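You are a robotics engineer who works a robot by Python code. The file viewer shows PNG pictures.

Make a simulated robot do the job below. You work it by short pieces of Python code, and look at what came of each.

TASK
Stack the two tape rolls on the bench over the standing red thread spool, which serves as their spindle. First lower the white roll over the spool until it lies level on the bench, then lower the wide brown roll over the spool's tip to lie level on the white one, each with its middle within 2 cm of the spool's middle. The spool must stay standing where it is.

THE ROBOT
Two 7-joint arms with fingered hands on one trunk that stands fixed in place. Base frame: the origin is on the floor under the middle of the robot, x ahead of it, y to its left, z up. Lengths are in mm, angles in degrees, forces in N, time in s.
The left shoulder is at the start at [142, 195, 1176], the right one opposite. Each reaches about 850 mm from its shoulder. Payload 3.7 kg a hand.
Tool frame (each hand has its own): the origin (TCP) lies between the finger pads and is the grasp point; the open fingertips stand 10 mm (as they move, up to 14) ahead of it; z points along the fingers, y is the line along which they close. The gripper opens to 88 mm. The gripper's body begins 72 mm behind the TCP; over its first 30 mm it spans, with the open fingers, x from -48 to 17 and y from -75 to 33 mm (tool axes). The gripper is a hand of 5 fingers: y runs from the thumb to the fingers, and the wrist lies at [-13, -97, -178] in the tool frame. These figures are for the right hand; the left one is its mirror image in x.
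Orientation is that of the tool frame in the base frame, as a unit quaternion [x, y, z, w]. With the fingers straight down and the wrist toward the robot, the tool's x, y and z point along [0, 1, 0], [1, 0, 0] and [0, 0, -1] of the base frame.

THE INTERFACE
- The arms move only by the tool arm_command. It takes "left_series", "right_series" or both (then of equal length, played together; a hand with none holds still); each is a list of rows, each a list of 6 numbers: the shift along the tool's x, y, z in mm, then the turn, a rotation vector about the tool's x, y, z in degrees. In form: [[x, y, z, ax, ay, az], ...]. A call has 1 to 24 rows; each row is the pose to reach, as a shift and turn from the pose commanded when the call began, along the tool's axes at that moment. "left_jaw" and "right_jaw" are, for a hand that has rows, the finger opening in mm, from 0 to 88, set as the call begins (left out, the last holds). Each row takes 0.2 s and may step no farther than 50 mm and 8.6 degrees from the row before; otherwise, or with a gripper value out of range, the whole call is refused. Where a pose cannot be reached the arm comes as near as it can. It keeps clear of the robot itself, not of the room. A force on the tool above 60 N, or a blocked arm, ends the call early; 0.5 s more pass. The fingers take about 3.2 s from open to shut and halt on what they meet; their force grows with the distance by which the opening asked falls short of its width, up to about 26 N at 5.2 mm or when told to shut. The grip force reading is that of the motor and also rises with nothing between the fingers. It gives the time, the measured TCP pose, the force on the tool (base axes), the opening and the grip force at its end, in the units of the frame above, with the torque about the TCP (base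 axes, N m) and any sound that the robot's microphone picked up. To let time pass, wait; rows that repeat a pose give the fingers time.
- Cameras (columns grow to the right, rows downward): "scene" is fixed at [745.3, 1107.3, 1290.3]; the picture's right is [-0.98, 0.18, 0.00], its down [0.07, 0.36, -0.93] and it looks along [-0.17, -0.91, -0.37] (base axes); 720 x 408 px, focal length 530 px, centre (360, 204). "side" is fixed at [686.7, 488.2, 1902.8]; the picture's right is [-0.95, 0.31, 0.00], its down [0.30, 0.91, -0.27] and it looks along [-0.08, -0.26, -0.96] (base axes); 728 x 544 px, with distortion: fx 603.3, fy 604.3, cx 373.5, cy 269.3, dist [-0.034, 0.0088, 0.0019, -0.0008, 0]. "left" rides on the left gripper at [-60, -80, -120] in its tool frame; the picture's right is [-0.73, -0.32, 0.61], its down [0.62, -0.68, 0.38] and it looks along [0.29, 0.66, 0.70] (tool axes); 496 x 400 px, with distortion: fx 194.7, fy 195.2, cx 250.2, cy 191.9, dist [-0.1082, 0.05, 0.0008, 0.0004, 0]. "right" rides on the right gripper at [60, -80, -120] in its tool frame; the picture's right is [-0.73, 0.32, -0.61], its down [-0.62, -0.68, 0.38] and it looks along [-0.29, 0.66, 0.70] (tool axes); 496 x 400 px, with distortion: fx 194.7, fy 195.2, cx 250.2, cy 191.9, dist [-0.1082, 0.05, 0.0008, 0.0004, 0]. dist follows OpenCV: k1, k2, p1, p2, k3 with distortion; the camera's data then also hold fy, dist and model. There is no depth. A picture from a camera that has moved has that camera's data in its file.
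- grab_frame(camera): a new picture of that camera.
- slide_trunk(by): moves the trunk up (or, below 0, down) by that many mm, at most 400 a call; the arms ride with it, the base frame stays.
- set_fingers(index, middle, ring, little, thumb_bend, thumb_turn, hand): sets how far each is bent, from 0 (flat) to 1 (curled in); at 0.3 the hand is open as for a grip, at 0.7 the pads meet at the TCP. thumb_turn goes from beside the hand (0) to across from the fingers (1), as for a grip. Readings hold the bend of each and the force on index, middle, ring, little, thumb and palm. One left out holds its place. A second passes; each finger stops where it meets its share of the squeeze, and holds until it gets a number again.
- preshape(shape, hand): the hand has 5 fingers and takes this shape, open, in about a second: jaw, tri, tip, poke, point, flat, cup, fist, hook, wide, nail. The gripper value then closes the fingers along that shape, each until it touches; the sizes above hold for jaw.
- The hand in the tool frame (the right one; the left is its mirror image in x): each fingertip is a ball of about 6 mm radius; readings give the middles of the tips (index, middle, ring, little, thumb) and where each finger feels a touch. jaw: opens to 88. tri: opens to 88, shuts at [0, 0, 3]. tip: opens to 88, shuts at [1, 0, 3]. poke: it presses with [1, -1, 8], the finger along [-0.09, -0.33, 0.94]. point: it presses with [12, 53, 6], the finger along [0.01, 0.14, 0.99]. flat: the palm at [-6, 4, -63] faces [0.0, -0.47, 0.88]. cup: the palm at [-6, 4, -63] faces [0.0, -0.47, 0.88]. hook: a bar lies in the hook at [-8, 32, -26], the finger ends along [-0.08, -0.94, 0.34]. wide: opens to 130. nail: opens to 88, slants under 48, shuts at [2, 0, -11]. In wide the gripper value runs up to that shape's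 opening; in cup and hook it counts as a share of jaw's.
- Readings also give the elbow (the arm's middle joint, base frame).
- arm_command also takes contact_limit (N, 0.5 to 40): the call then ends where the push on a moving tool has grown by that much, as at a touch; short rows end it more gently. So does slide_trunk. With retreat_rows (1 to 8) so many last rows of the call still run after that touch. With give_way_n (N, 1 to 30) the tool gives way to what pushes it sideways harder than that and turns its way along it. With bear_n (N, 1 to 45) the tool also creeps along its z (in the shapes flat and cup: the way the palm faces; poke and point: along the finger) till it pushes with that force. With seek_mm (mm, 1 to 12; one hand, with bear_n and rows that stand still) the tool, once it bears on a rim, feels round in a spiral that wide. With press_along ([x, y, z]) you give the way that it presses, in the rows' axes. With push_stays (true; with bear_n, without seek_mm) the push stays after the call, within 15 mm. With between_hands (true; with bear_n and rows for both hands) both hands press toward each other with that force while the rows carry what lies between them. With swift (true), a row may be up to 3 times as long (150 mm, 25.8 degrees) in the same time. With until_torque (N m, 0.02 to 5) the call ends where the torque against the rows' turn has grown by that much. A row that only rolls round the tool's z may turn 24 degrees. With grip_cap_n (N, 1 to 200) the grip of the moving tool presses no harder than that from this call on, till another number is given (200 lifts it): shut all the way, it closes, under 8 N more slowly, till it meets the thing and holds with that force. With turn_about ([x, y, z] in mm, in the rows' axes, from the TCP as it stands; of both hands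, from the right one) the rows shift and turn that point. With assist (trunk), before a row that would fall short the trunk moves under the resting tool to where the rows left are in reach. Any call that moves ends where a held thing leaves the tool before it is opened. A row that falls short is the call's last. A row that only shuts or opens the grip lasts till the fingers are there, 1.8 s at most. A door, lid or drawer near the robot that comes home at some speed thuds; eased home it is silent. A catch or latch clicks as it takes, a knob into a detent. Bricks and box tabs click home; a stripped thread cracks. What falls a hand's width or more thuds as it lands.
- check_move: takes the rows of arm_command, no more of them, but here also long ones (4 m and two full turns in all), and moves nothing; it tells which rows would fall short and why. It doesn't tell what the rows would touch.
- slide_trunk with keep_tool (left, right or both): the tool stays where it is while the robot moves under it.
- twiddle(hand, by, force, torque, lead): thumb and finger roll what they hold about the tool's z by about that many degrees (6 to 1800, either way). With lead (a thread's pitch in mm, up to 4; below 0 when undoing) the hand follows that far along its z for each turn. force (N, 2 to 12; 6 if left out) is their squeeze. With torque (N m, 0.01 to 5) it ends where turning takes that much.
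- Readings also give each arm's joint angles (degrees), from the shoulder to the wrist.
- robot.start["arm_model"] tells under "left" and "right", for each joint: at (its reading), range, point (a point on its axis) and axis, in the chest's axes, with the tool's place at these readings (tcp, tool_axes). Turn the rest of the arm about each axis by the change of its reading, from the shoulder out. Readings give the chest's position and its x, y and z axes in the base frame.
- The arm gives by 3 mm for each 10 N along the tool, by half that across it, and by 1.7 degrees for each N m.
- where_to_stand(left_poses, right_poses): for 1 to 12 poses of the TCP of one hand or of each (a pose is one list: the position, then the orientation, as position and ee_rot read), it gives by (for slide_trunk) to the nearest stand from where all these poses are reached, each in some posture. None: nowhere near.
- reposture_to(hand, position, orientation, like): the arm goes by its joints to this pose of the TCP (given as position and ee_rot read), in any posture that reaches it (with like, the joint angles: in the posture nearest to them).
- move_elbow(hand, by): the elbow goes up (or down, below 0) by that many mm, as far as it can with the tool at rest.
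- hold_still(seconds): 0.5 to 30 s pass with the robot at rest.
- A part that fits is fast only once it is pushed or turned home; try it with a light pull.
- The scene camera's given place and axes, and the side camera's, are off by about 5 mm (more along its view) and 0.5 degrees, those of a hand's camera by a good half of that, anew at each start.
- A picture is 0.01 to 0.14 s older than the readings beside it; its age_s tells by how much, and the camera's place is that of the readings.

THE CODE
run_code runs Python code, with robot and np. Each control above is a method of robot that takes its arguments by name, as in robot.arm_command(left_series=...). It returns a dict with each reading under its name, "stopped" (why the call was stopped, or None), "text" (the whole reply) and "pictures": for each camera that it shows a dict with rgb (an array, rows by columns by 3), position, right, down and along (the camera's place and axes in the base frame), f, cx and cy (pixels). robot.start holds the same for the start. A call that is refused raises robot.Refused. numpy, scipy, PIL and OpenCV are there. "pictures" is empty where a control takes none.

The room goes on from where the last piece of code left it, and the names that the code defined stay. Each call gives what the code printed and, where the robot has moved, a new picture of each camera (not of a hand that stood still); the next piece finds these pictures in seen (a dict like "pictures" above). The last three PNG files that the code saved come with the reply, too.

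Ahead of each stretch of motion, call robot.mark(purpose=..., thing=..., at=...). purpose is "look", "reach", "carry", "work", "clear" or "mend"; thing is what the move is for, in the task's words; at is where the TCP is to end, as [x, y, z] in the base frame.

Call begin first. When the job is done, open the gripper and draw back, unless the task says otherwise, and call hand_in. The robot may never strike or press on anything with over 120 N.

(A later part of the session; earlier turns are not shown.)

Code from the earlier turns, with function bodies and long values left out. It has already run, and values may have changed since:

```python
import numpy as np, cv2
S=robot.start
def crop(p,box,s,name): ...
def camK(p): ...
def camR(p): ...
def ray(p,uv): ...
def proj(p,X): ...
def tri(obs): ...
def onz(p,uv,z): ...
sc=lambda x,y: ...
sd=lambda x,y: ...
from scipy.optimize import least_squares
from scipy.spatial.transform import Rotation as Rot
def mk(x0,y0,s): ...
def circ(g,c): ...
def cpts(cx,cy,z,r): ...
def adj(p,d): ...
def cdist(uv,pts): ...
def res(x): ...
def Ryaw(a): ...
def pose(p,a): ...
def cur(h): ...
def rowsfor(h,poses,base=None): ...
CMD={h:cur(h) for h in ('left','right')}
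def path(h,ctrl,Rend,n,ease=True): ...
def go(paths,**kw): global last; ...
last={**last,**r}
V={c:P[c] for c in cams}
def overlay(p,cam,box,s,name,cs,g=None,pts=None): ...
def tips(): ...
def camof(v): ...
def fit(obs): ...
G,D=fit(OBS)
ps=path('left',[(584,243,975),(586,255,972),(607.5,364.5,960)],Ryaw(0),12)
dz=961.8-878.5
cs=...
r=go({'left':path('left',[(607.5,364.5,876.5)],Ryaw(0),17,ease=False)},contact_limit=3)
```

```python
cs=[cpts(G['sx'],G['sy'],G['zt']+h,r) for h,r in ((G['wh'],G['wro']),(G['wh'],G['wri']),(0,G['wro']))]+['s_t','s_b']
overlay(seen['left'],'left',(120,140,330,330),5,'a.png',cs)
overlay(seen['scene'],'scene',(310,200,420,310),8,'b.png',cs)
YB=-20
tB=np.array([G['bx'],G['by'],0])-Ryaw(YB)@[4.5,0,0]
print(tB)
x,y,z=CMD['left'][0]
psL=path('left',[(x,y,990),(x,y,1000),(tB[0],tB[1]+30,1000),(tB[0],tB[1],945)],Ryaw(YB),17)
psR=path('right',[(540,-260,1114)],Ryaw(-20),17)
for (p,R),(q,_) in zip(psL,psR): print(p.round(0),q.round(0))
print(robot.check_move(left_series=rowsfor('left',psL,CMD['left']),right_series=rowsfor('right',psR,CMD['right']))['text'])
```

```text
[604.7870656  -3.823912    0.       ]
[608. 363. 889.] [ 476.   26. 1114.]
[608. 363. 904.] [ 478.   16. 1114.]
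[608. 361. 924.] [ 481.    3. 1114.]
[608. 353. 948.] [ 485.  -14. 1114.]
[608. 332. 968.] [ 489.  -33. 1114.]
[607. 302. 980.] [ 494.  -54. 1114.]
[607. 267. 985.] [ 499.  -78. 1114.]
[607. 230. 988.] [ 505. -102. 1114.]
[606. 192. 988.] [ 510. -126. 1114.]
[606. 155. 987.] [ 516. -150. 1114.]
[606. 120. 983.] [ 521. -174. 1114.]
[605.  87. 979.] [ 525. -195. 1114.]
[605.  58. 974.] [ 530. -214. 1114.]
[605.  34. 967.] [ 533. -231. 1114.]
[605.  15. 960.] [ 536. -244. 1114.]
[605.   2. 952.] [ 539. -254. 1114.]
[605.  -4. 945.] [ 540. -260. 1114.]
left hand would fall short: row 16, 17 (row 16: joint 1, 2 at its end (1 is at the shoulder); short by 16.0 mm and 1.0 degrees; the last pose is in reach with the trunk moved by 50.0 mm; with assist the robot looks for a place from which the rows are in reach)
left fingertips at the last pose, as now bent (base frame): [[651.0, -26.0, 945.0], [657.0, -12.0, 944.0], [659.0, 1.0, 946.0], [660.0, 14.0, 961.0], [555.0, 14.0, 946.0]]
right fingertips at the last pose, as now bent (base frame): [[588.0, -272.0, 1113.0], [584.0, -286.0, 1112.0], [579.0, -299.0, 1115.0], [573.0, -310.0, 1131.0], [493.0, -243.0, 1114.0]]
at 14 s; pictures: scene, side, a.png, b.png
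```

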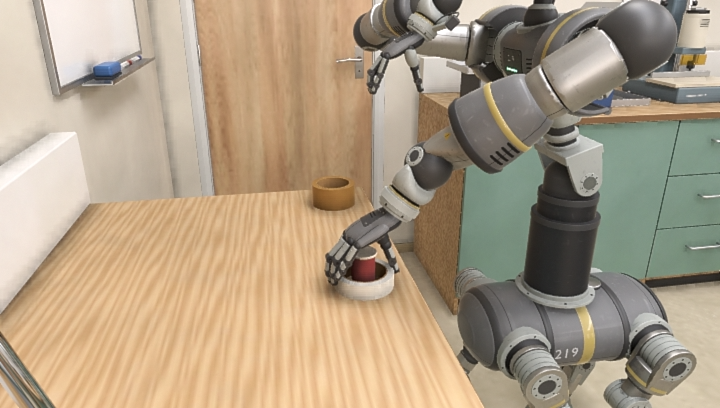

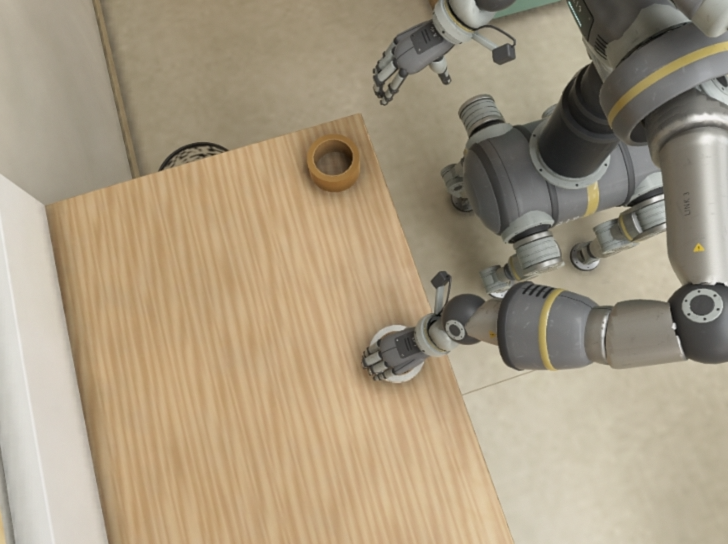

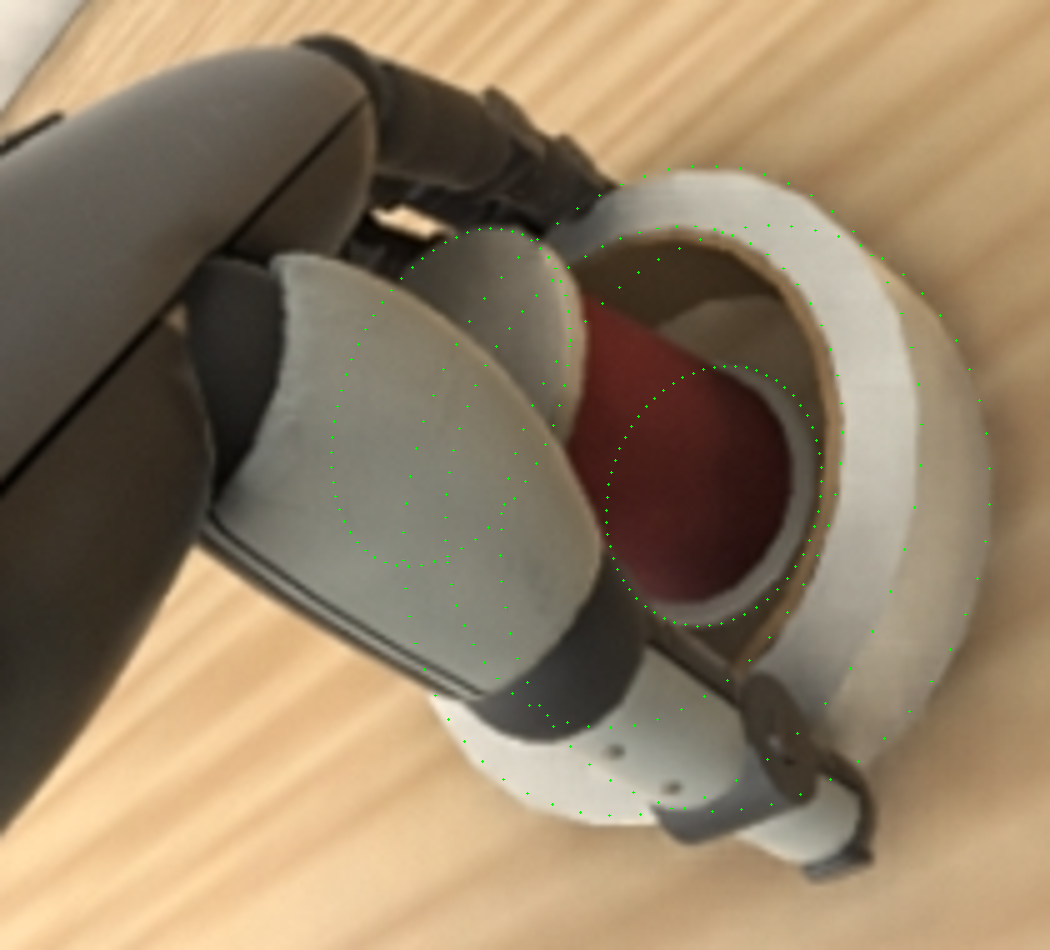

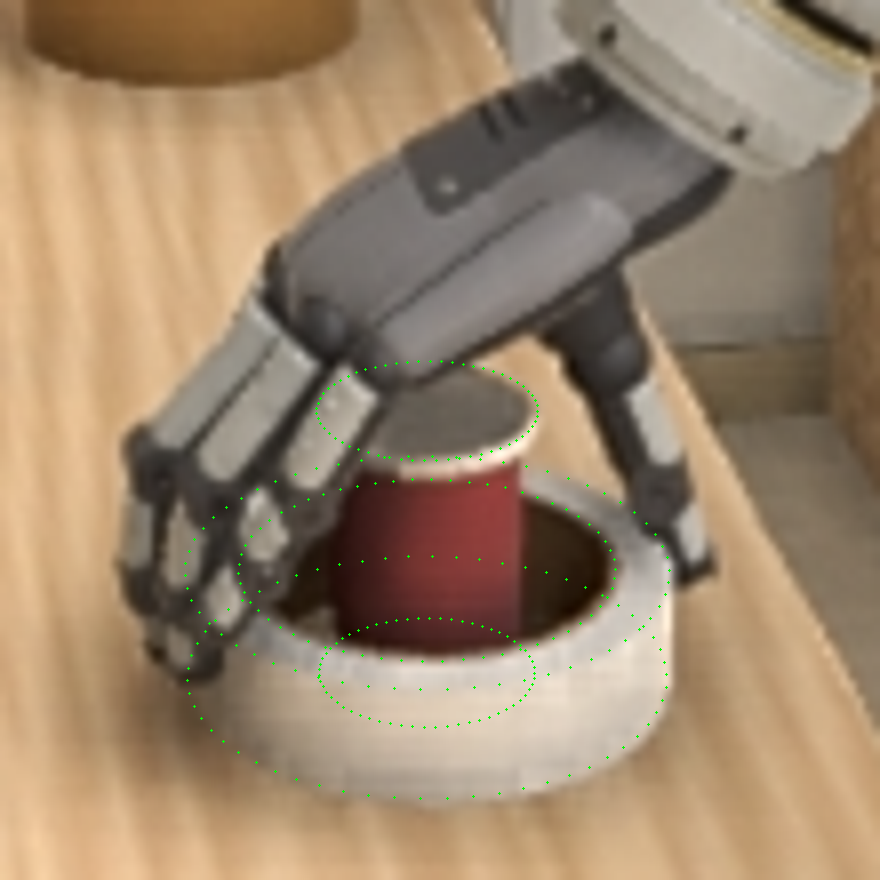

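```python
def planB(YB,n=17):
    tB=np.array([G['bx'],G['by'],0])-Ryaw(YB)@[4.5,0,0]
    psL=path('left',[(x,y,1000),(x,y,1000),(tB[0],tB[1]+10,1000),(tB[0],tB[1],945)],Ryaw(YB),n)
    return tB,psL
for YB in (0,-35,-50,-65,-80):
    tB,psL=planB(YB)
    ex=[((tB[0],tB[1],920),Ryaw(YB)),((tB[0],tB[1],895),Ryaw(YB))]
    t=robot.check_move(left_series=rowsfor('left',psL+ex,CMD['left']),right_series=rowsfor('right',psR+psR[-1:]*2,CMD['right']))['text']
    print(YB,[l for l in t.split('\n') if 'fingertips' not in l])
    print(robot.where_to_stand(left_poses=[pose((tB[0],tB[1],895),YB),pose((tB[0],tB[1],970),YB),pose((608,364,920),0)])['text'])
AM=S['arm_model']['left']
def fk(q,st=None):
    st=st or last
    T=np.eye(4)
    pts=[]
    for i in range(7):
        a=np.array(AM['axis'][i]);a=a/np.linalg.norm(a);p=np.array(AM['point'][i])
        pts.append((T@np.r_[p,1])[:3])
        R=Rot.from_rotvec(a*np.radians(q[i]-AM['at'][i])).as_matrix()
        M=np.eye(4);M[:3,:3]=R;M[:3,3]=p-R@p;T=T@M
    C=np.array(st['chest axes']).T;c=np.array(st['chest position'])
    return c+C@(T@np.r_[AM['tcp'],1])[:3],C@T[:3,:3]@np.array(AM['tool_axes']).T,c+np.array(pts)@C.T
print(fk(last['left_joint angles']))
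```

```text
0 ['left hand would fall short: row 14, 15, 16, 17, 18, 19 (row 14: joint 1, 2 at its end (1 is at the shoulder); short by 11.0 mm and 0.0 degrees; the last pose is in reach with the trunk moved by 50.0 mm; with assist the robot looks for a place from which the rows are in reach)']
by: 100.0
-35 ['left hand would fall short: row 17, 18, 19 (row 17: joint 1, 2 at its end (1 is at the shoulder); short by 7.0 mm and 0.0 degrees; the last pose is in reach with the trunk moved by 50.0 mm; with assist the robot looks for a place from which the rows are in reach)']
by: 100.0
-50 ['left hand would fall short: row 19 (row 19: joint 1, 2 at its end (1 is at the shoulder); short by 26.0 mm and 0.0 degrees; another posture of the arm reaches the last pose; with assist the robot looks for a place from which the rows are in reach)']
by: 0.0
-65 ['left hand would fall short: row 19 (row 19: joint 1, 2 at its end (1 is at the shoulder); short by 26.0 mm and 0.0 degrees; another posture of the arm reaches the last pose; with assist the robot looks for a place from which the rows are in reach)']
by: 0.0
-80 ['left hand would fall short: row 18, 19 (row 18: joint 1, 2 at its end (1 is at the shoulder); short by 25.0 mm and 0.0 degrees; another posture of the arm reaches the last pose; with assist the robot looks for a place from which the rows are in reach)']
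by: 0.0
(array([607.29003724, 362.58358214, 879.22631327]), array([[-1.28452229e-03,  9.99982210e-01,  1.02515970e-03],
       [ 9.99998894e-01,  1.33815600e-03, -8.33973519e-04],
       [-8.32392742e-04,  1.02408324e-03, -9.99982682e-01]]), array([[ 141.804     ,  124.7       , 1174.868     ],
       [ 141.804     ,  194.7       , 1174.868     ],
       [ 178.6551676 ,  284.12949688, 1199.6322174 ],
       [ 289.05864829,  487.36565899, 1240.58818943],
       [ 371.96354531,  467.76404711, 1183.15982965],
       [ 510.26509844,  375.22363324, 1056.91565541],
       [ 543.41092009,  375.22203489, 1013.01192393]]))
at 14 s; pictures: scene, side
```

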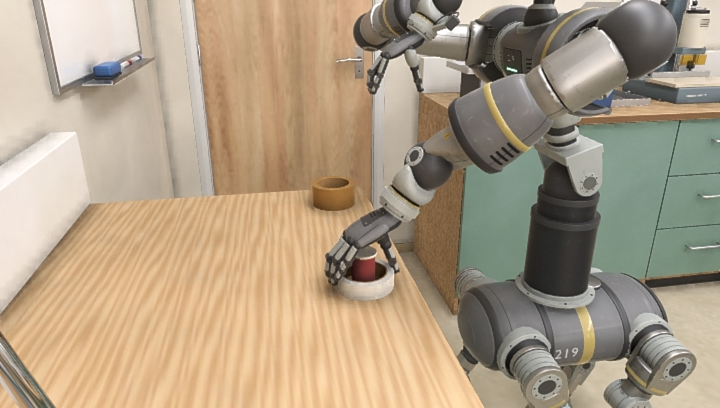

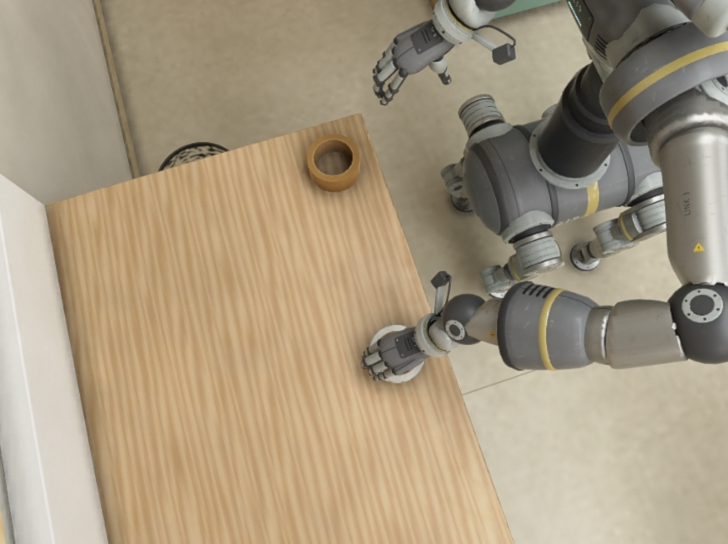

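```python
robot.mark(purpose='clear',thing='white tape roll',at=[float(x),float(y),float(z)+120])
r=go({'left':[CMD['left']]*3+path('left',[(x,y,z+20)],CMD['left'][1],2,ease=False)},left_jaw=122)
if not r['stopped'] and max(r['left_finger forces'])<0.6:
    r=robot.slide_trunk(by=100); last={**last,**r}; print(r['text'])
    CMD={h:cur(h) for h in ('left','right')}
```

```text
time_s: 16.4
left_position: [607.5, 363.9, 899.2]
left_ee_rot: [0.707, 0.707, 0.001, 0.0]
left_force: [0.7, 0.8, 0.5]
left_ft_torque: [0.0, -0.03, -0.02]
left_grip_width: 122.5
left_finger_force: 0.0
left_shape: wide
left_bend: [0.17, 0.18, 0.16, 0.04, 0.0, 1.0]
left_finger forces: [0.1, 0.0, 0.0, 0.1, 0.1, 0.1]
left_fingertips: [[-4.9, 65.6, -8.9], [10.0, 66.6, -7.6], [22.9, 66.6, -10.2], [37.0, 63.4, -28.6], [0.4, -68.3, -10.0]]
left_joint angles: [-33.0, 116.3, 21.6, 108.9, 54.2, -29.1, 66.2]
left_elbow: [282.9, 488.2, 1251.4]
left joints allow a turn about the tool's z of: [10.0, -150.0]
trunk travel left (down, up): [-196.0, 219.0]
chest position: [122.8, -0.4, 1181.1]
chest axes: [[0.9502, 0.0, -0.3115], [0.0, 1.0, 0.0], [0.3115, 0.0, 0.9502]]
time_s: 18.1
left_position: [609.2, 362.3, 997.6]
left_ee_rot: [0.707, 0.707, 0.0, 0.001]
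left_force: [0.3, 0.1, 0.3]
left_ft_torque: [0.01, 0.02, 0.03]
left_grip_width: 122.5
left_finger_force: 0.1
left_shape: wide
left_bend: [0.17, 0.18, 0.16, 0.04, 0.0, 1.0]
left_finger forces: [0.0, 0.1, 0.0, 0.0, 0.0, 0.0]
left_fingertips: [[-4.9, 65.6, -8.9], [10.0, 66.6, -7.6], [22.9, 66.6, -10.2], [37.0, 63.4, -28.6], [0.4, -68.3, -10.0]]
left_joint angles: [-55.5, 130.4, 23.1, 92.5, 69.2, -19.1, 60.7]
left_elbow: [277.8, 440.3, 1368.8]
right_position: [475.4, 30.7, 1211.0]
right_ee_rot: [0.707, 0.707, -0.002, 0.0]
right_force: [0.3, -0.1, 0.6]
right_ft_torque: [0.03, 0.02, 0.03]
right_grip_width: 87.8
right_finger_force: 0.0
right_shape: jaw
right_bend: [0.3, 0.3, 0.3, 0.3, 0.3, 0.97]
right_finger forces: [0.0, 0.1, 0.0, 0.1, 0.0, 0.0]
right_fingertips: [[5.3, 48.3, 1.4], [-9.4, 49.8, 2.7], [-22.9, 50.0, -0.6], [-35.7, 47.8, -15.9], [0.6, -50.0, 1.4]]
right_joint angles: [106.5, 21.0, -82.3, 115.8, -111.3, 98.5, -88.4]
right_elbow: [385.7, -284.0, 1353.3]
trunk travel left (down, up): [-296.0, 119.0]
chest position: [51.6, -0.4, 1280.8]
chest axes: [[0.9974, -0.0001, -0.0716], [0.0, 1.0, -0.0001], [0.0716, 0.0001, 0.9974]]
at 18 s; pictures: scene, right, left, side
```

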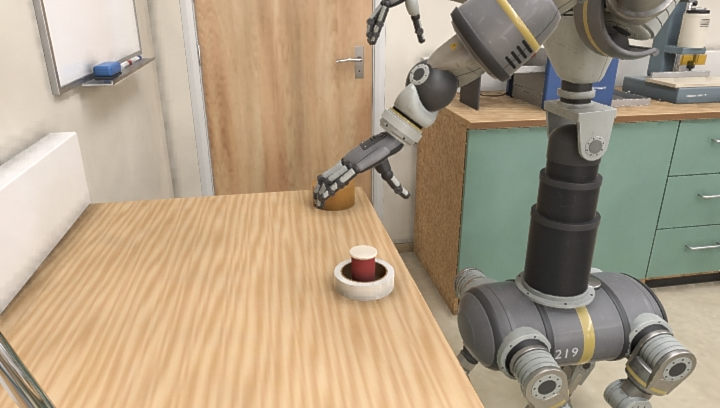

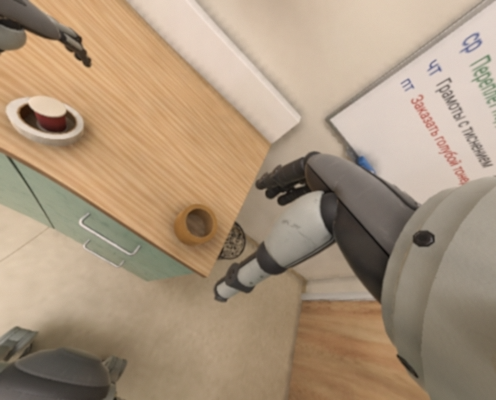

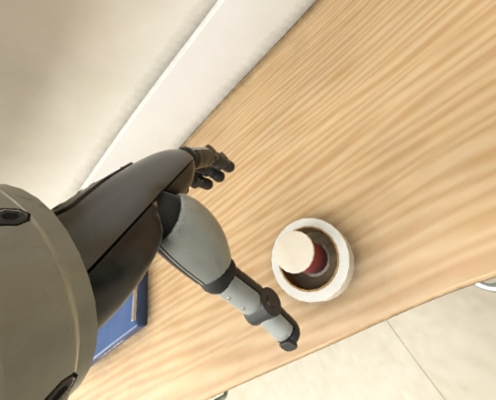

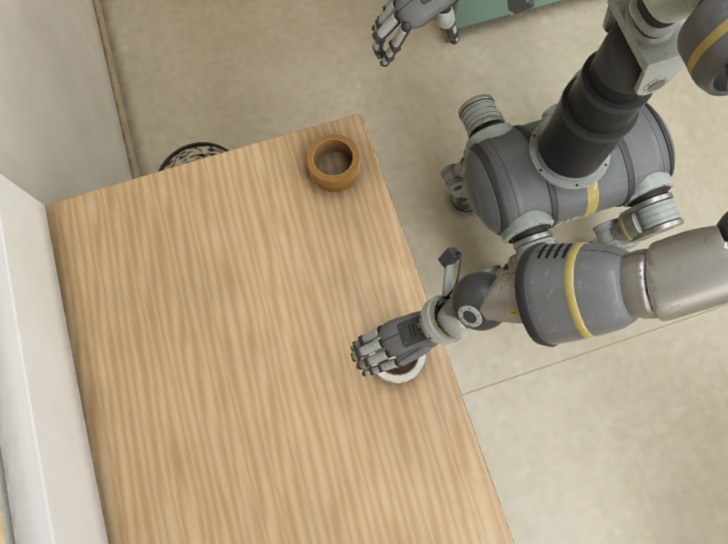

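```python
V['left4']=seen['left'];V['scene4']=seen['scene'];V['side4']=seen['side'];V['right4']=seen['right']
overlay(seen['left'],'left',(250,200,370,320),8,'a.png',cs)
def planB(YB,n=14):
    tB=np.array([G['bx'],G['by'],0])-Ryaw(YB)@[4.5,0,0]
    return tB,path('left',[(tB[0],tB[1]+20,998),(tB[0],tB[1],940)],Ryaw(YB),n)
psR=path('right',[(480,-240,1180)],Ryaw(-15),14)
for YB in (0,-20,-35,-50):
    tB,psL=planB(YB)
    ex=[((tB[0],tB[1],920),Ryaw(YB)),((tB[0],tB[1],892),Ryaw(YB)),((tB[0],tB[1],950),Ryaw(YB)),((606,120,985),Ryaw(YB*.66)),((606,240,985),Ryaw(YB*.33)),((608,364,985),Ryaw(0)),((608,364,950),Ryaw(0)),((608,364,915),Ryaw(0))]
    t=robot.check_move(left_series=rowsfor('left',psL+ex,CMD['left']),right_series=rowsfor('right',psR+psR[-1:]*len(ex),CMD['right']))['text']
    print(YB,[l for l in t.split('\n') if 'fingertips' not in l])
```

```text
0 ['left hand would fall short: row 8, 9, 10, 11, 12, 13, 14, 15, 16, 17, 18 (row 8: joint 1, 2 at its end (1 is at the shoulder); short by 20.0 mm and 0.0 degrees; another posture of the arm reaches the last pose; with assist the robot looks for a place from which the rows are in reach)']
-20 ['left hand would fall short: row 8, 9, 10, 11, 12, 13, 14, 15, 16, 17, 18 (row 8: joint 1, 2 at its end (1 is at the shoulder); short by 6.0 mm and 0.0 degrees; another posture of the arm reaches the last pose; with assist the robot looks for a place from which the rows are in reach)']
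-35 ['left hand would fall short: row 9, 10, 11, 12, 13, 14, 15, 16, 17, 18 (row 9: joint 1, 2 at its end (1 is at the shoulder); short by 33.0 mm and 3.0 degrees; another posture of the arm reaches the last pose; with assist the robot looks for a place from which the rows are in reach)']
-50 ['left hand would fall short: row 9, 10, 11, 12, 13, 14, 15, 16, 17, 18 (row 9: joint 1, 2 at its end (1 is at the shoulder); short by 28.0 mm and 4.0 degrees; another posture of the arm reaches the last pose; with assist the robot looks for a place from which the rows are in reach)']
at 18 s; pictures: scene, side, a.png
```

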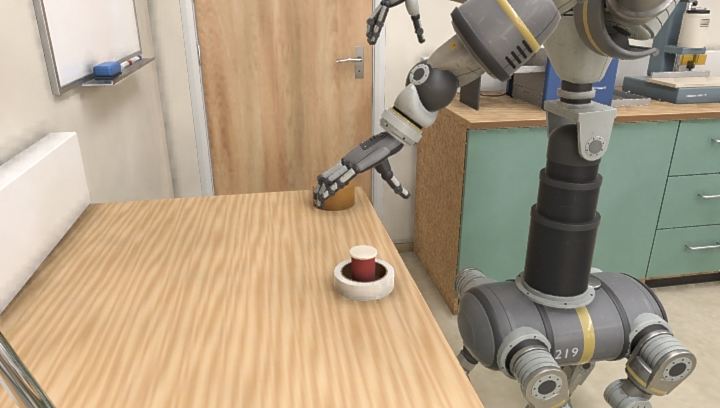

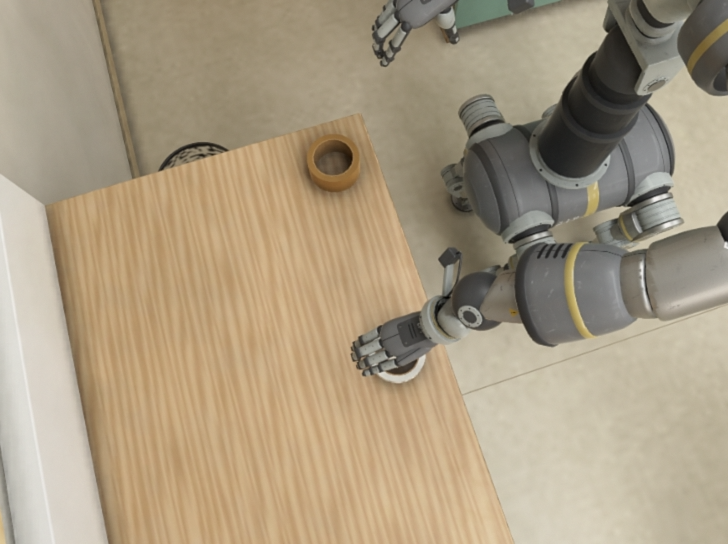

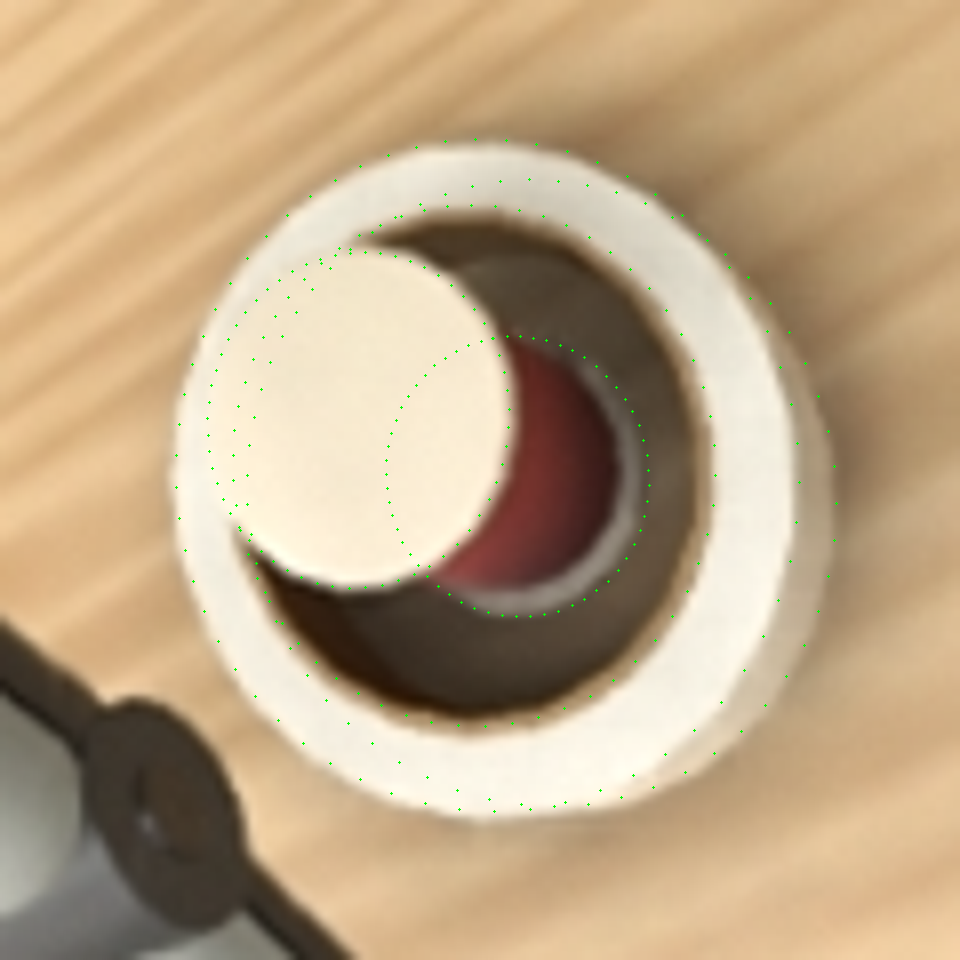

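```python
lo,hi=np.array(AM['range']).T
q0=np.array(last['left_joint angles'])
def ik(p,R,qi,w=0.002):
    def f(q):
        a,B,_=fk(q); return np.r_[a-p,200*Rot.from_matrix(R.T@B).as_rotvec(),w*(q-qi)]
    s=least_squares(f,np.clip(qi,lo+3.1,hi-3.1),bounds=(lo+3,hi-3)); return s.x,np.linalg.norm(s.fun[:6])
HP=np.array([[0,0,0],[-10,78,-3],[30,78,-3],[48,70,-25],[0,-78,-4],[-60,-80,-100]],float)
def sim(qa,qb,verbose=False):
    pa=fk(qa)[0];pb=fk(qb)[0];dev=0;zmin=1e9;tilt=0
    for t in np.linspace(0,1,11):
        p,R,J=fk(qa+(qb-qa)*t);H=p+HP@R.T
        u=np.clip((p-pa)@(pb-pa)/max(1,((pb-pa)**2).sum()),0,1)
        dev=max(dev,np.linalg.norm(p-pa-u*(pb-pa)));zmin=min(zmin,H[:,2].min());tl=np.degrees(np.arccos(np.clip(-R[2,2],-1,1)));tilt=max(tilt,tl)
        if verbose: print(p.round(0),round(H[:,2].min()),round(tl),J[3].round(0))
    return round(dev),round(zmin),round(tilt)
rng=np.random.default_rng(0)
for YB in (-30,):
    tB,_=planB(YB); sols=[]
    for k in range(60):
        q,e=ik(np.array([tB[0],tB[1],1000]),Ryaw(YB),rng.uniform(lo,hi))
        if e<1 and all(np.abs(q-s).max()>12 for s in sols): sols.append(q)
    for q in sorted(sols,key=lambda q:np.linalg.norm(q-q0)): print(YB,q.round(0),fk(q)[2][3].round(0),sim(q0,q))
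```

```text
-30 [ 54.  18. -51.  92.  37. -76.  22.] [ 332.  277. 1087.] (269, 835, 13)
-30 [ 44.   8. -34.  92.  25. -84.   9.] [ 305.  223. 1042.] (281, 820, 11)
-30 [ 66.  25. -68.  92.  45. -68.  33.] [ 353.  309. 1141.] (260, 845, 17)
-30 [ 80.  27. -88.  92.  53. -57.  43.] [ 372.  321. 1205.] (255, 850, 22)
-30 [ 36. -14.  -9.  92.   3. -91. -16.] [ 265.  107. 1022.] (303, 801, 14)
-30 [  93.   26. -106.   92.   59.  -47.   52.] [ 383.  315. 1265.] (254, 843, 28)
-30 [ 107.   20. -126.   92.   63.  -34.   64.] [ 389.  285. 1331.] (251, 833, 37)
-30 [ 117.   10. -143.   92.   63.  -20.   78.] [ 386.  237. 1384.] (245, 818, 47)
-30 [  81.   27.  -89.   92. -127.   56. -136.] [ 373.  321. 1210.] (218, 887, 98)
-30 [  70.   26.  -74.   92. -132.   65. -144.] [ 359.  314. 1159.] (203, 882, 98)
-30 [ 100.   23. -116.   92. -119.   40. -122.] [ 387.  302. 1300.] (242, 884, 97)
-30 [ 117.    9. -144.   92. -117.   19. -100.] [ 385.  232. 1388.] (264, 851, 100)
-30 [  47.   12.  -39.   92. -151.   82. -167.] [ 314.  243. 1055.] (180, 863, 100)
at 18 s; pictures: none, as the robot has not moved
```

```python
def chest(h,pitch,xx):
    c,s=np.cos(np.radians(pitch)),np.sin(np.radians(pitch))
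    return {'chest position':[xx,-0.3,1181.1+h],'chest axes':[[c,0,-s],[0,1,0],[s,0,c]]}
def margin(p,R,st):
    best=None
    for m in np.arange(0,30,1.):
        l=lo+3;h=hi-3;l[0]=lo[0]+m;h[1]=hi[1]-m;l[1]=92
        def f(q):
            a,B,_=fk(q,st); return np.r_[a-p,200*Rot.from_matrix(R.T@B).as_rotvec()]
        qi=np.array([-55,135,40,105,40,-30,60.]) if best is None else best[1]
        s=least_squares(f,np.clip(qi,l+.1,h-.1),bounds=(l,h))
        if np.linalg.norm(s.fun)>1: break
        best=(m,s.x.round(0))
    return best
for nm,st in (('0',chest(0,18.15,122.8)),('-50 bow',chest(-50,25,155)),('-50 nobow',chest(-50,18.15,122.8)),('-80 bow',chest(-80,29,175))):
    for YB in (-35,-50,-65):
        tB,_=planB(YB)
        print(nm,YB,margin(np.array([tB[0],tB[1],895]),Ryaw(YB),st),margin(np.array([608,364,985]),Ryaw(0),st))
```

```text
0 -35 None (np.float64(29.0), array([-15., 118.,  15., 111.,  74., -34.,  51.]))
0 -50 None (np.float64(29.0), array([-15., 118.,  15., 111.,  74., -34.,  51.]))
0 -65 None (np.float64(29.0), array([-15., 118.,  15., 111.,  74., -34.,  51.]))
-50 bow -35 (np.float64(1.0), array([-60., 146.,  76., 117.,  55., -56.,  61.])) (np.float64(29.0), array([ 10., 117.,   6., 117.,  82., -39.,  45.]))
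-50 bow -50 (np.float64(3.0), array([-61., 144.,  77., 114.,  65., -47.,  39.])) (np.float64(29.0), array([ 10., 117.,   6., 117.,  82., -39.,  45.]))
-50 bow -65 (np.float64(4.0), array([-62., 143.,  78., 110.,  81., -43.,  12.])) (np.float64(29.0), array([ 10., 117.,   6., 117.,  82., -39.,  45.]))
-50 nobow -35 None (np.float64(29.0), array([-10., 115.,  20., 111.,  82., -42.,  42.]))
-50 nobow -50 (np.float64(0.0), array([-65., 147.,  72., 107.,  71., -42.,  34.])) (np.float64(29.0), array([-10., 115.,  20., 111.,  82., -42.,  42.]))
-50 nobow -65 (np.float64(0.0), array([-63., 147.,  69., 103.,  91., -36.,   5.])) (np.float64(29.0), array([-10., 115.,  20., 111.,  82., -42.,  42.]))
-80 bow -35 (np.float64(3.0), array([-60., 144.,  85., 122.,  58., -64.,  59.])) (np.float64(29.0), array([ 24., 118.,   0., 120.,  88., -41.,  42.]))
-80 bow -50 (np.float64(5.0), array([-56., 142.,  81., 119.,  67., -52.,  40.])) (np.float64(29.0), array([ 24., 118.,   0., 120.,  88., -41.,  42.]))
-80 bow -65 (np.float64(6.0), array([-57., 141.,  82., 115.,  81., -48.,  15.])) (np.float64(29.0), array([ 24., 118.,   0., 120.,  88., -41.,  42.]))
at 18 s; pictures: none, as the robot has not moved
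```

```python
sim(q0,np.array([80,27,-88,92,53,-57,43.]),True)
out=[]
for pos in [(606,-3,1000),(606,-3,1080),(606,-3,1150),(580,100,1050),(580,100,1120),(550,180,1050),(550,180,1100),(520,250,1050),(520,250,1100),(480,330,1050),(480,330,1000)]:
  best=[]
  for YB in (0,-30,-60):
    for qi in ([54,18,-51,92,37,-76,22],[66,25,-68,92,45,-68,33],[80,27,-88,92,53,-57,43],[93,26,-106,92,59,-47,52]):
        q,e=ik(np.array(pos),Ryaw(YB),np.array(qi,float))
        if e<1: best.append((sim(q0,q),YB,q.round(0)))
  print(pos,max(best,key=lambda b:b[0][1]-0.3*b[0][0]))
```

```text
[609. 362. 999.] 999 1 [ 279.  440. 1369.]
[ 576.  481. 1032.] 1032 4 [ 216.  480. 1378.]
[ 525.  557. 1029.] 1029 4 [ 157.  508. 1358.]
[481. 583. 993.] 993 2 [ 115.  524. 1316.]
[464. 560. 941.] 936 7 [  98.  527. 1260.]
[476. 494. 893.] 879 14 [ 108.  518. 1203.]
[511. 398. 867.] 847 20 [ 144.  496. 1155.]
[551. 286. 872.] 851 22 [ 199.  464. 1128.]
[583. 173. 902.] 886 20 [ 263.  422. 1128.]
[600.  73. 948.] 941 13 [ 325.  373. 1154.]
[604.  -6. 999.] 999 1 [ 373.  319. 1205.]
(606, -3, 1000) ((261, 857, 20), -60, array([ 77.,  27., -81.,  83.,  78., -52.,  -7.]))
(606, -3, 1080) ((250, 903, 25), -60, array([ 92.,  29., -90.,  86.,  90., -52.,  -4.]))
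(606, -3, 1150) ((237, 937, 32), -30, array([106.,  28., -98.,  94.,  76., -58.,  43.]))
(580, 100, 1050) ((227, 937, 17), -30, array([ 84.,  45., -85., 106.,  61., -58.,  36.]))
(580, 100, 1120) ((223, 975, 19), -30, array([ 90.,  45., -81., 106.,  69., -65.,  34.]))
(550, 180, 1050) ((212, 976, 8), -30, array([ 63.,  56., -60., 112.,  62., -65.,  23.]))
(550, 180, 1100) ((204, 999, 8), -30, array([ 52.,  46., -34., 113.,  59., -85.,  15.]))
(520, 250, 1050) ((188, 999, 7), -30, array([ 39.,  60., -31., 116.,  65., -70.,  10.]))
(520, 250, 1100) ((188, 999, 7), -30, array([ 44.,  58., -26., 117.,  68., -79.,  10.]))
(480, 330, 1050) ((153, 999, 8), 0, array([ 14.,  49.,   3., 125.,  44., -90.,  24.]))
(480, 330, 1000) ((165, 985, 9), -30, array([  9.,  51.,   4., 115.,  64., -76., -11.]))
at 18 s; pictures: none, as the robot has not moved
```

```python
pos=np.array([530,230,1055.])
q,e=ik(pos,Ryaw(-30),np.array([50,58,-45,115,64,-68,15.]))
print(q.round(0),e); s=sim(q0,q,True); print(s)
assert e<1 and s[0]<200 and s[1]>980
robot.mark(purpose='reach',thing='wide brown tape roll',at=[604,-3,895])
r=robot.reposture_to(hand='left',position=pos.tolist(),orientation=Rot.from_matrix(Ryaw(-30)).as_quat().tolist(),like=q.tolist())
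last={**last,**r}; print(r['text'])
CMD['left']=(pos,Ryaw(-30)) if not r['stopped'] else cur('left')
YB=-30
tB=np.array([G['bx'],G['by'],0])-Ryaw(YB)@[4.5,0,0]
psL=path('left',[(tB[0],tB[1],1020),(tB[0],tB[1],940)],Ryaw(YB),12)
psR=path('right',[(480,-220,1190)],Ryaw(-15),10);psR+=psR[-1:]*2
ex=[((tB[0],tB[1],920),Ryaw(YB)),((tB[0],tB[1],892),Ryaw(YB)),((tB[0],tB[1],950),Ryaw(YB)),((606,120,985),Ryaw(YB)),((606,240,985),Ryaw(YB)),((608,364,985),Ryaw(YB)),((608,364,950),Ryaw(YB)),((608,364,915),Ryaw(YB))]
print(robot.check_move(left_series=rowsfor('left',psL+ex,CMD['left']),right_series=rowsfor('right',psR+psR[-1:]*len(ex),CMD['right']))['text'])
```

```text
[ 50.  61. -44. 115.  65. -67.  14.] 6.149679760690844e-06
[609. 362. 999.] 999 1 [ 279.  440. 1369.]
[ 586.  433. 1033.] 1033 5 [ 234.  468. 1382.]
[ 555.  484. 1050.] 1050 7 [ 190.  490. 1381.]
[ 523.  513. 1053.] 1053 7 [ 151.  508. 1365.]
[ 498.  519. 1043.] 1043 6 [ 122.  520. 1338.]
[ 485.  504. 1028.] 1027 4 [ 104.  526. 1304.]
[ 483.  470. 1013.] 1011 4 [ 101.  527. 1266.]
[ 492.  421. 1006.] 1003 5 [ 113.  522. 1229.]
[ 506.  361. 1011.] 1007 5 [ 137.  512. 1198.]
[ 520.  296. 1027.] 1026 4 [ 172.  496. 1178.]
[ 530.  230. 1055.] 1055 0 [ 215.  476. 1170.]
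(197, 999, 7)
time_s: 22.2
left_position: [529.9, 229.4, 1053.7]
left_ee_rot: [0.867, 0.498, 0.0, -0.001]
left_force: [0.3, 0.0, -0.2]
left_ft_torque: [0.01, 0.01, 0.0]
left_grip_width: 122.5
left_finger_force: 0.0
left_shape: wide
left_bend: [0.17, 0.18, 0.16, 0.04, 0.0, 1.0]
left_finger forces: [0.0, 0.0, 0.0, 0.1, 0.0, 0.0]
left_fingertips: [[-4.9, 65.6, -8.9], [10.0, 66.6, -7.6], [22.9, 66.6, -10.2], [37.0, 63.4, -28.6], [0.4, -68.3, -10.0]]
left_joint angles: [48.9, 60.5, -42.3, 115.0, 65.1, -68.1, 13.9]
left_elbow: [217.7, 475.1, 1165.3]
right_position: [474.3, 33.3, 1213.7]
right_ee_rot: [0.707, 0.707, -0.001, 0.001]
right_force: [0.8, -0.1, -0.6]
right_ft_torque: [-0.01, -0.01, 0.0]
right_grip_width: 87.8
right_finger_force: 0.1
right_shape: jaw
right_bend: [0.3, 0.3, 0.3, 0.3, 0.3, 0.97]
right_finger forces: [0.1, 0.1, 0.0, 0.0, 0.1, 0.0]
right_fingertips: [[5.3, 48.3, 1.4], [-9.4, 49.8, 2.7], [-22.9, 50.0, -0.6], [-35.7, 47.8, -15.9], [0.6, -50.0, 1.4]]
right_joint angles: [106.6, 20.9, -82.2, 115.9, -111.2, 98.6, -88.3]
right_elbow: [383.5, -287.4, 1356.5]
trunk travel left (down, up): [-296.0, 119.0]
chest position: [51.4, -0.4, 1279.4]
chest axes: [[0.9975, -0.0001, -0.0713], [0.0001, 1.0, 0.0], [0.0713, 0.0, 0.9975]]
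every row is in reach
left fingertips at the last pose, as now bent (base frame): [[663.0, 327.0, 924.0], [671.0, 339.0, 923.0], [677.0, 350.0, 926.0], [681.0, 365.0, 944.0], [549.0, 398.0, 925.0]]
right fingertips at the last pose, as now bent (base frame): [[528.0, -226.0, 1190.0], [526.0, -240.0, 1189.0], [522.0, -254.0, 1192.0], [517.0, -266.0, 1208.0], [431.0, -206.0, 1191.0]]
at 22 s; pictures: scene, left, side
```

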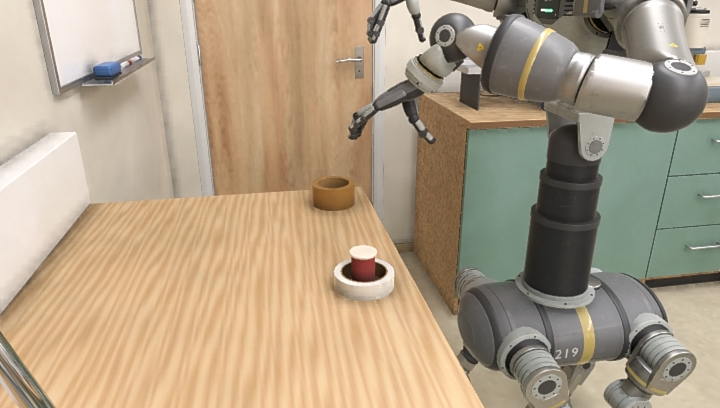

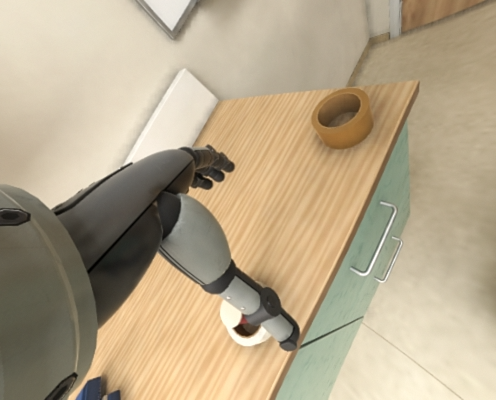

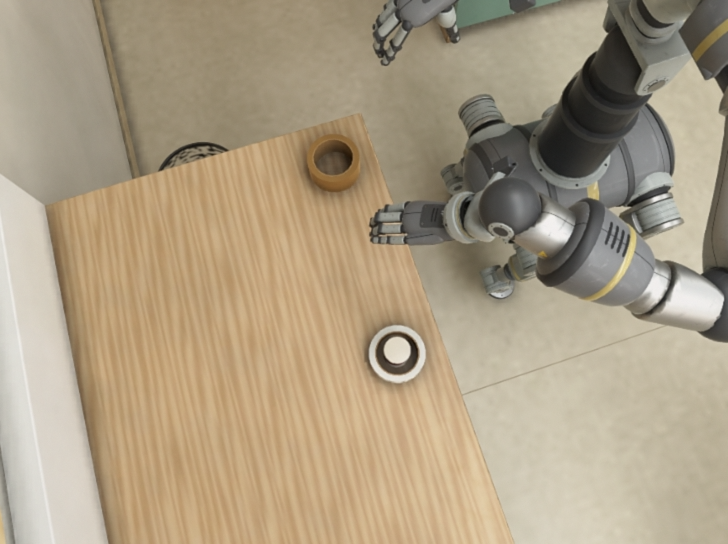

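```python
V['left5']=seen['left'];V['scene5']=seen['scene'];V['side5']=seen['side']
robot.mark(purpose='reach',thing='wide brown tape roll',at=[float(tB[0]),float(tB[1]),898])
r=go({'left':psL,'right':psR})
p=robot.grab_frame(camera='left')['pictures']['left']
overlay(p,'left',(150,130,360,370),5,'a.png',['b_to','b_ti','b_bo'],pts=tips())
```

```text
time_s: 25.0
left_position: [604.0, -4.0, 940.0]
left_ee_rot: [0.867, 0.498, 0.0, -0.001]
left_force: [0.6, -0.9, 0.0]
left_ft_torque: [-0.01, -0.02, -0.03]
left_grip_width: 122.5
left_finger_force: 0.0
left_shape: wide
left_bend: [0.17, 0.18, 0.16, 0.04, 0.0, 1.0]
left_finger forces: [0.1, 0.0, 0.1, 0.0, 0.1, 0.0]
left_fingertips: [[-4.9, 65.6, -8.9], [10.0, 66.6, -7.6], [22.9, 66.6, -10.2], [37.0, 63.4, -28.6], [0.4, -68.3, -10.0]]
left_joint angles: [54.1, 20.5, -59.5, 87.8, 36.6, -66.0, 25.4]
left_elbow: [326.4, 287.3, 1085.5]
right_position: [480.2, -218.2, 1192.5]
right_ee_rot: [0.793, 0.61, 0.001, 0.002]
right_force: [-0.8, 0.0, 0.1]
right_ft_torque: [-0.02, 0.02, -0.03]
right_grip_width: 87.8
right_finger_force: 0.0
right_shape: jaw
right_bend: [0.3, 0.3, 0.3, 0.3, 0.3, 0.97]
right_finger forces: [0.0, 0.0, 0.1, 0.1, 0.1, 0.1]
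right_fingertips: [[5.3, 48.3, 1.4], [-9.4, 49.8, 2.7], [-22.9, 50.0, -0.6], [-35.7, 47.8, -15.9], [0.6, -50.0, 1.4]]
right_joint angles: [102.5, 62.6, -80.9, 130.4, -113.4, 94.5, -100.6]
right_elbow: [250.9, -479.2, 1310.7]
left joints allow a turn about the tool's z of: [100.0, -130.0]
right joints allow a turn about the tool's z of: [290.0, -50.0]
trunk travel left (down, up): [-296.0, 119.0]
chest position: [51.4, -0.5, 1279.1]
chest axes: [[0.9974, 0.0, -0.0717], [0.0, 1.0, 0.0001], [0.0717, -0.0001, 0.9974]]
at 25 s; pictures: scene, right, left, side, a.png
```

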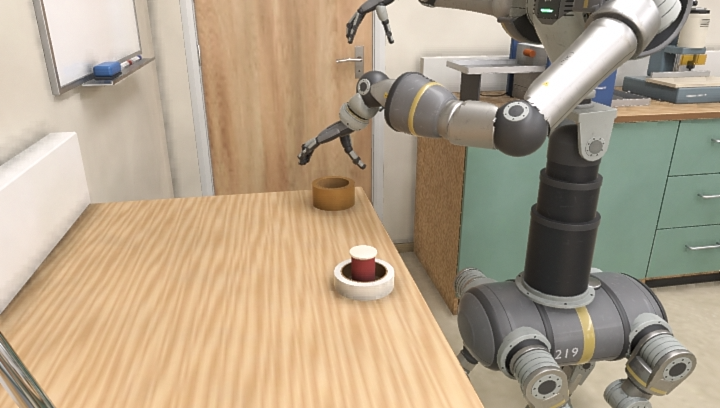

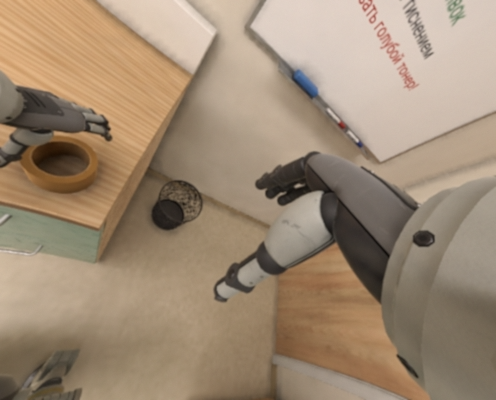

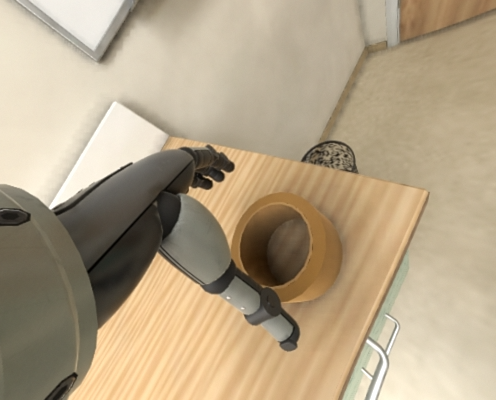

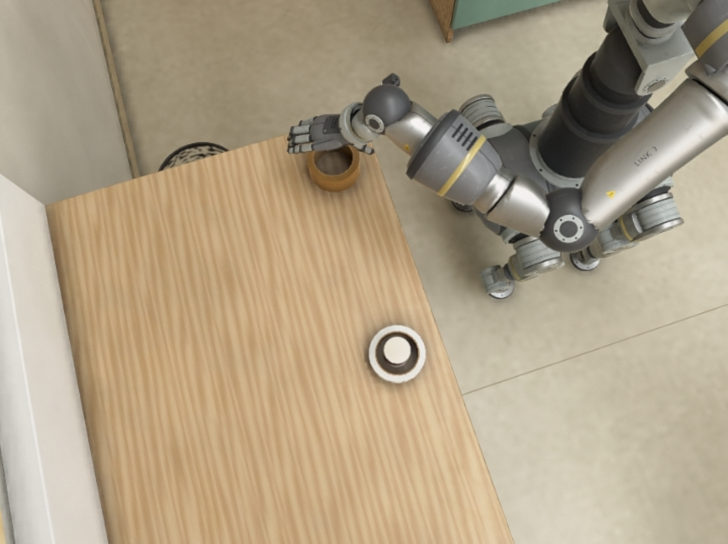

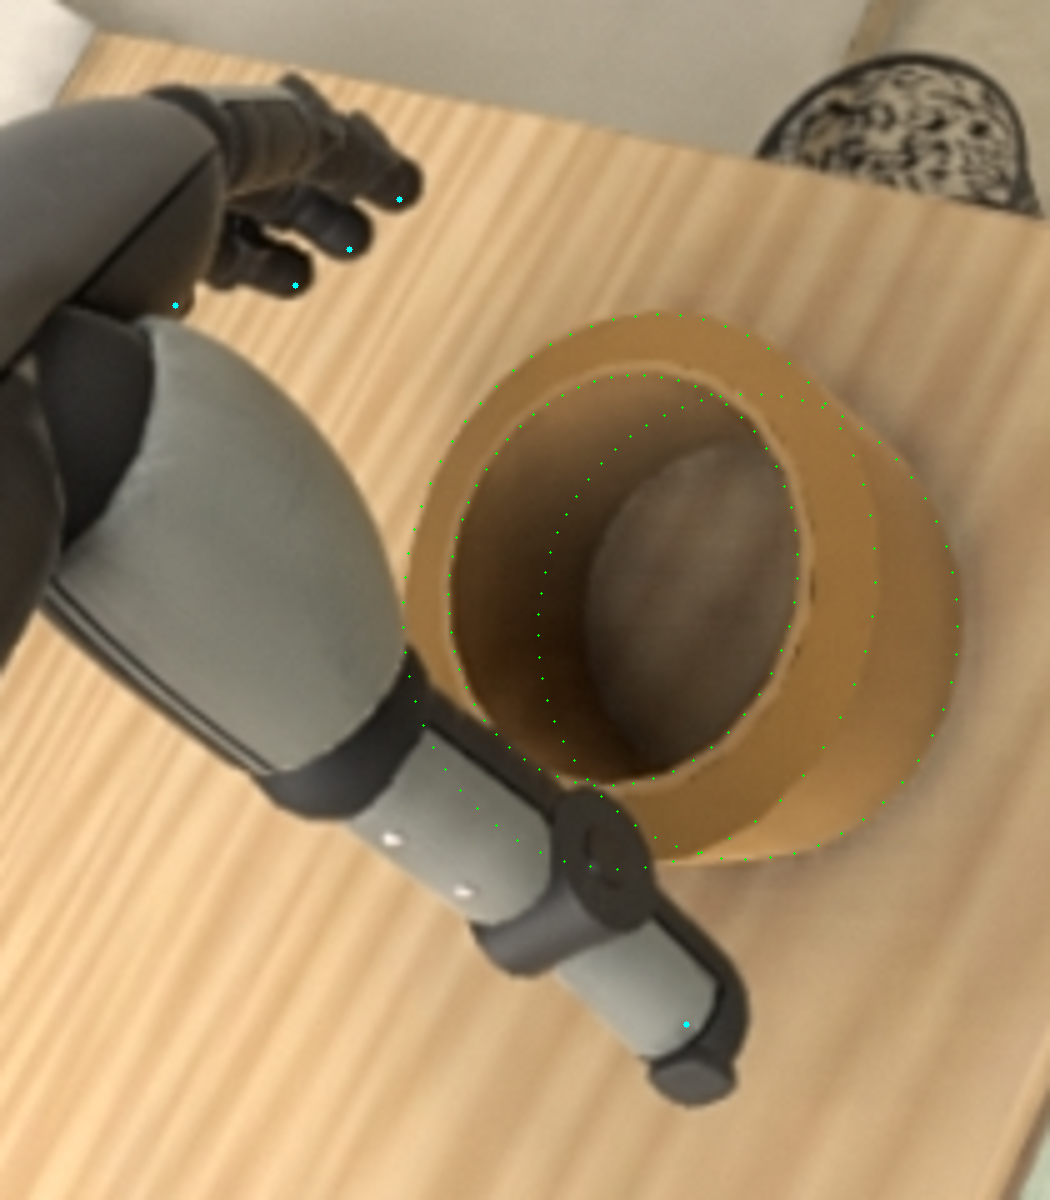

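```python
robot.mark(purpose='reach',thing='wide brown tape roll',at=[float(tB[0]),float(tB[1]),899])
r=go({'left':path('left',[(tB[0],tB[1],899)],Ryaw(YB),5)},left_jaw=114)
if not r['stopped'] and np.linalg.norm(r['left_force'])<4:
    r=go({'left':[CMD['left']]*3},left_jaw=83,grip_cap_n=14)
p=robot.grab_frame(camera='left')['pictures']['left'];V['left6']=p;ST6=dict(last)
overlay(p,'left',(130,140,350,340),5,'a.png',['b_to','b_ti','b_bo'],pts=tips())
```

```text
time_s: 26.3
left_position: [603.8, -3.2, 898.2]
left_ee_rot: [0.867, 0.498, 0.0, -0.001]
left_force: [-0.4, 0.4, -0.3]
left_ft_torque: [0.01, -0.02, -0.02]
left_grip_width: 114.4
left_finger_force: 0.2
left_shape: wide
left_bend: [0.21, 0.21, 0.19, 0.11, 0.0, 1.0]
left_finger forces: [0.0, 0.0, 0.0, 0.0, 0.0, 0.0]
left_fingertips: [[-4.9, 62.2, -5.8], [9.2, 62.4, -5.6], [23.2, 63.3, -7.3], [36.9, 60.5, -26.8], [-0.1, -63.4, -6.2]]
left_joint angles: [51.0, 19.7, -60.5, 83.8, 34.3, -60.9, 24.4]
left_elbow: [320.6, 282.0, 1069.8]
left joints allow a turn about the tool's z of: [90.0, -120.0]
trunk travel left (down, up): [-296.0, 119.0]
chest position: [51.4, -0.4, 1279.1]
chest axes: [[0.9974, 0.0, -0.0718], [0.0, 1.0, 0.0], [0.0718, 0.0, 0.9974]]
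time_s: 27.9
left_position: [602.7, -4.0, 900.9]
left_ee_rot: [0.867, 0.498, 0.0, 0.001]
left_force: [-1.3, -0.4, 4.2]
left_mean force: [-0.02, -0.24, 2.14]
left_ft_torque: [0.03, -0.03, 0.0]
left_grip_width: 91.4
left_finger_force: 14.5
left_shape: wide
left_bend: [0.3, 0.31, 0.33, 0.38, 0.38, 0.97]
left_finger forces: [7.2, 4.3, 2.8, 0.1, 15.0, 0.0]
left_fingertips: [[-5.0, 49.6, 2.0], [9.3, 49.3, 3.2], [22.2, 46.3, -0.1], [36.0, 43.5, -13.5], [-1.6, -53.5, -1.3]]
left_touch: [[-3.2, 43.7, -7.3], [9.8, 45.0, 3.0], [21.5, 43.3, 0.7], -, [0.1, -49.2, -5.1]]
left_joint angles: [51.1, 19.7, -60.5, 84.0, 34.3, -61.0, 24.4]
left_elbow: [319.3, 282.6, 1071.1]
left joints allow a turn about the tool's z of: [90.0, -120.0]
trunk travel left (down, up): [-296.0, 119.0]
chest position: [51.0, -0.4, 1279.1]
chest axes: [[0.9975, 0.0, -0.0714], [0.0, 1.0, 0.0], [0.0714, 0.0, 0.9975]]
at 28 s; pictures: scene, left, side, a.png
```

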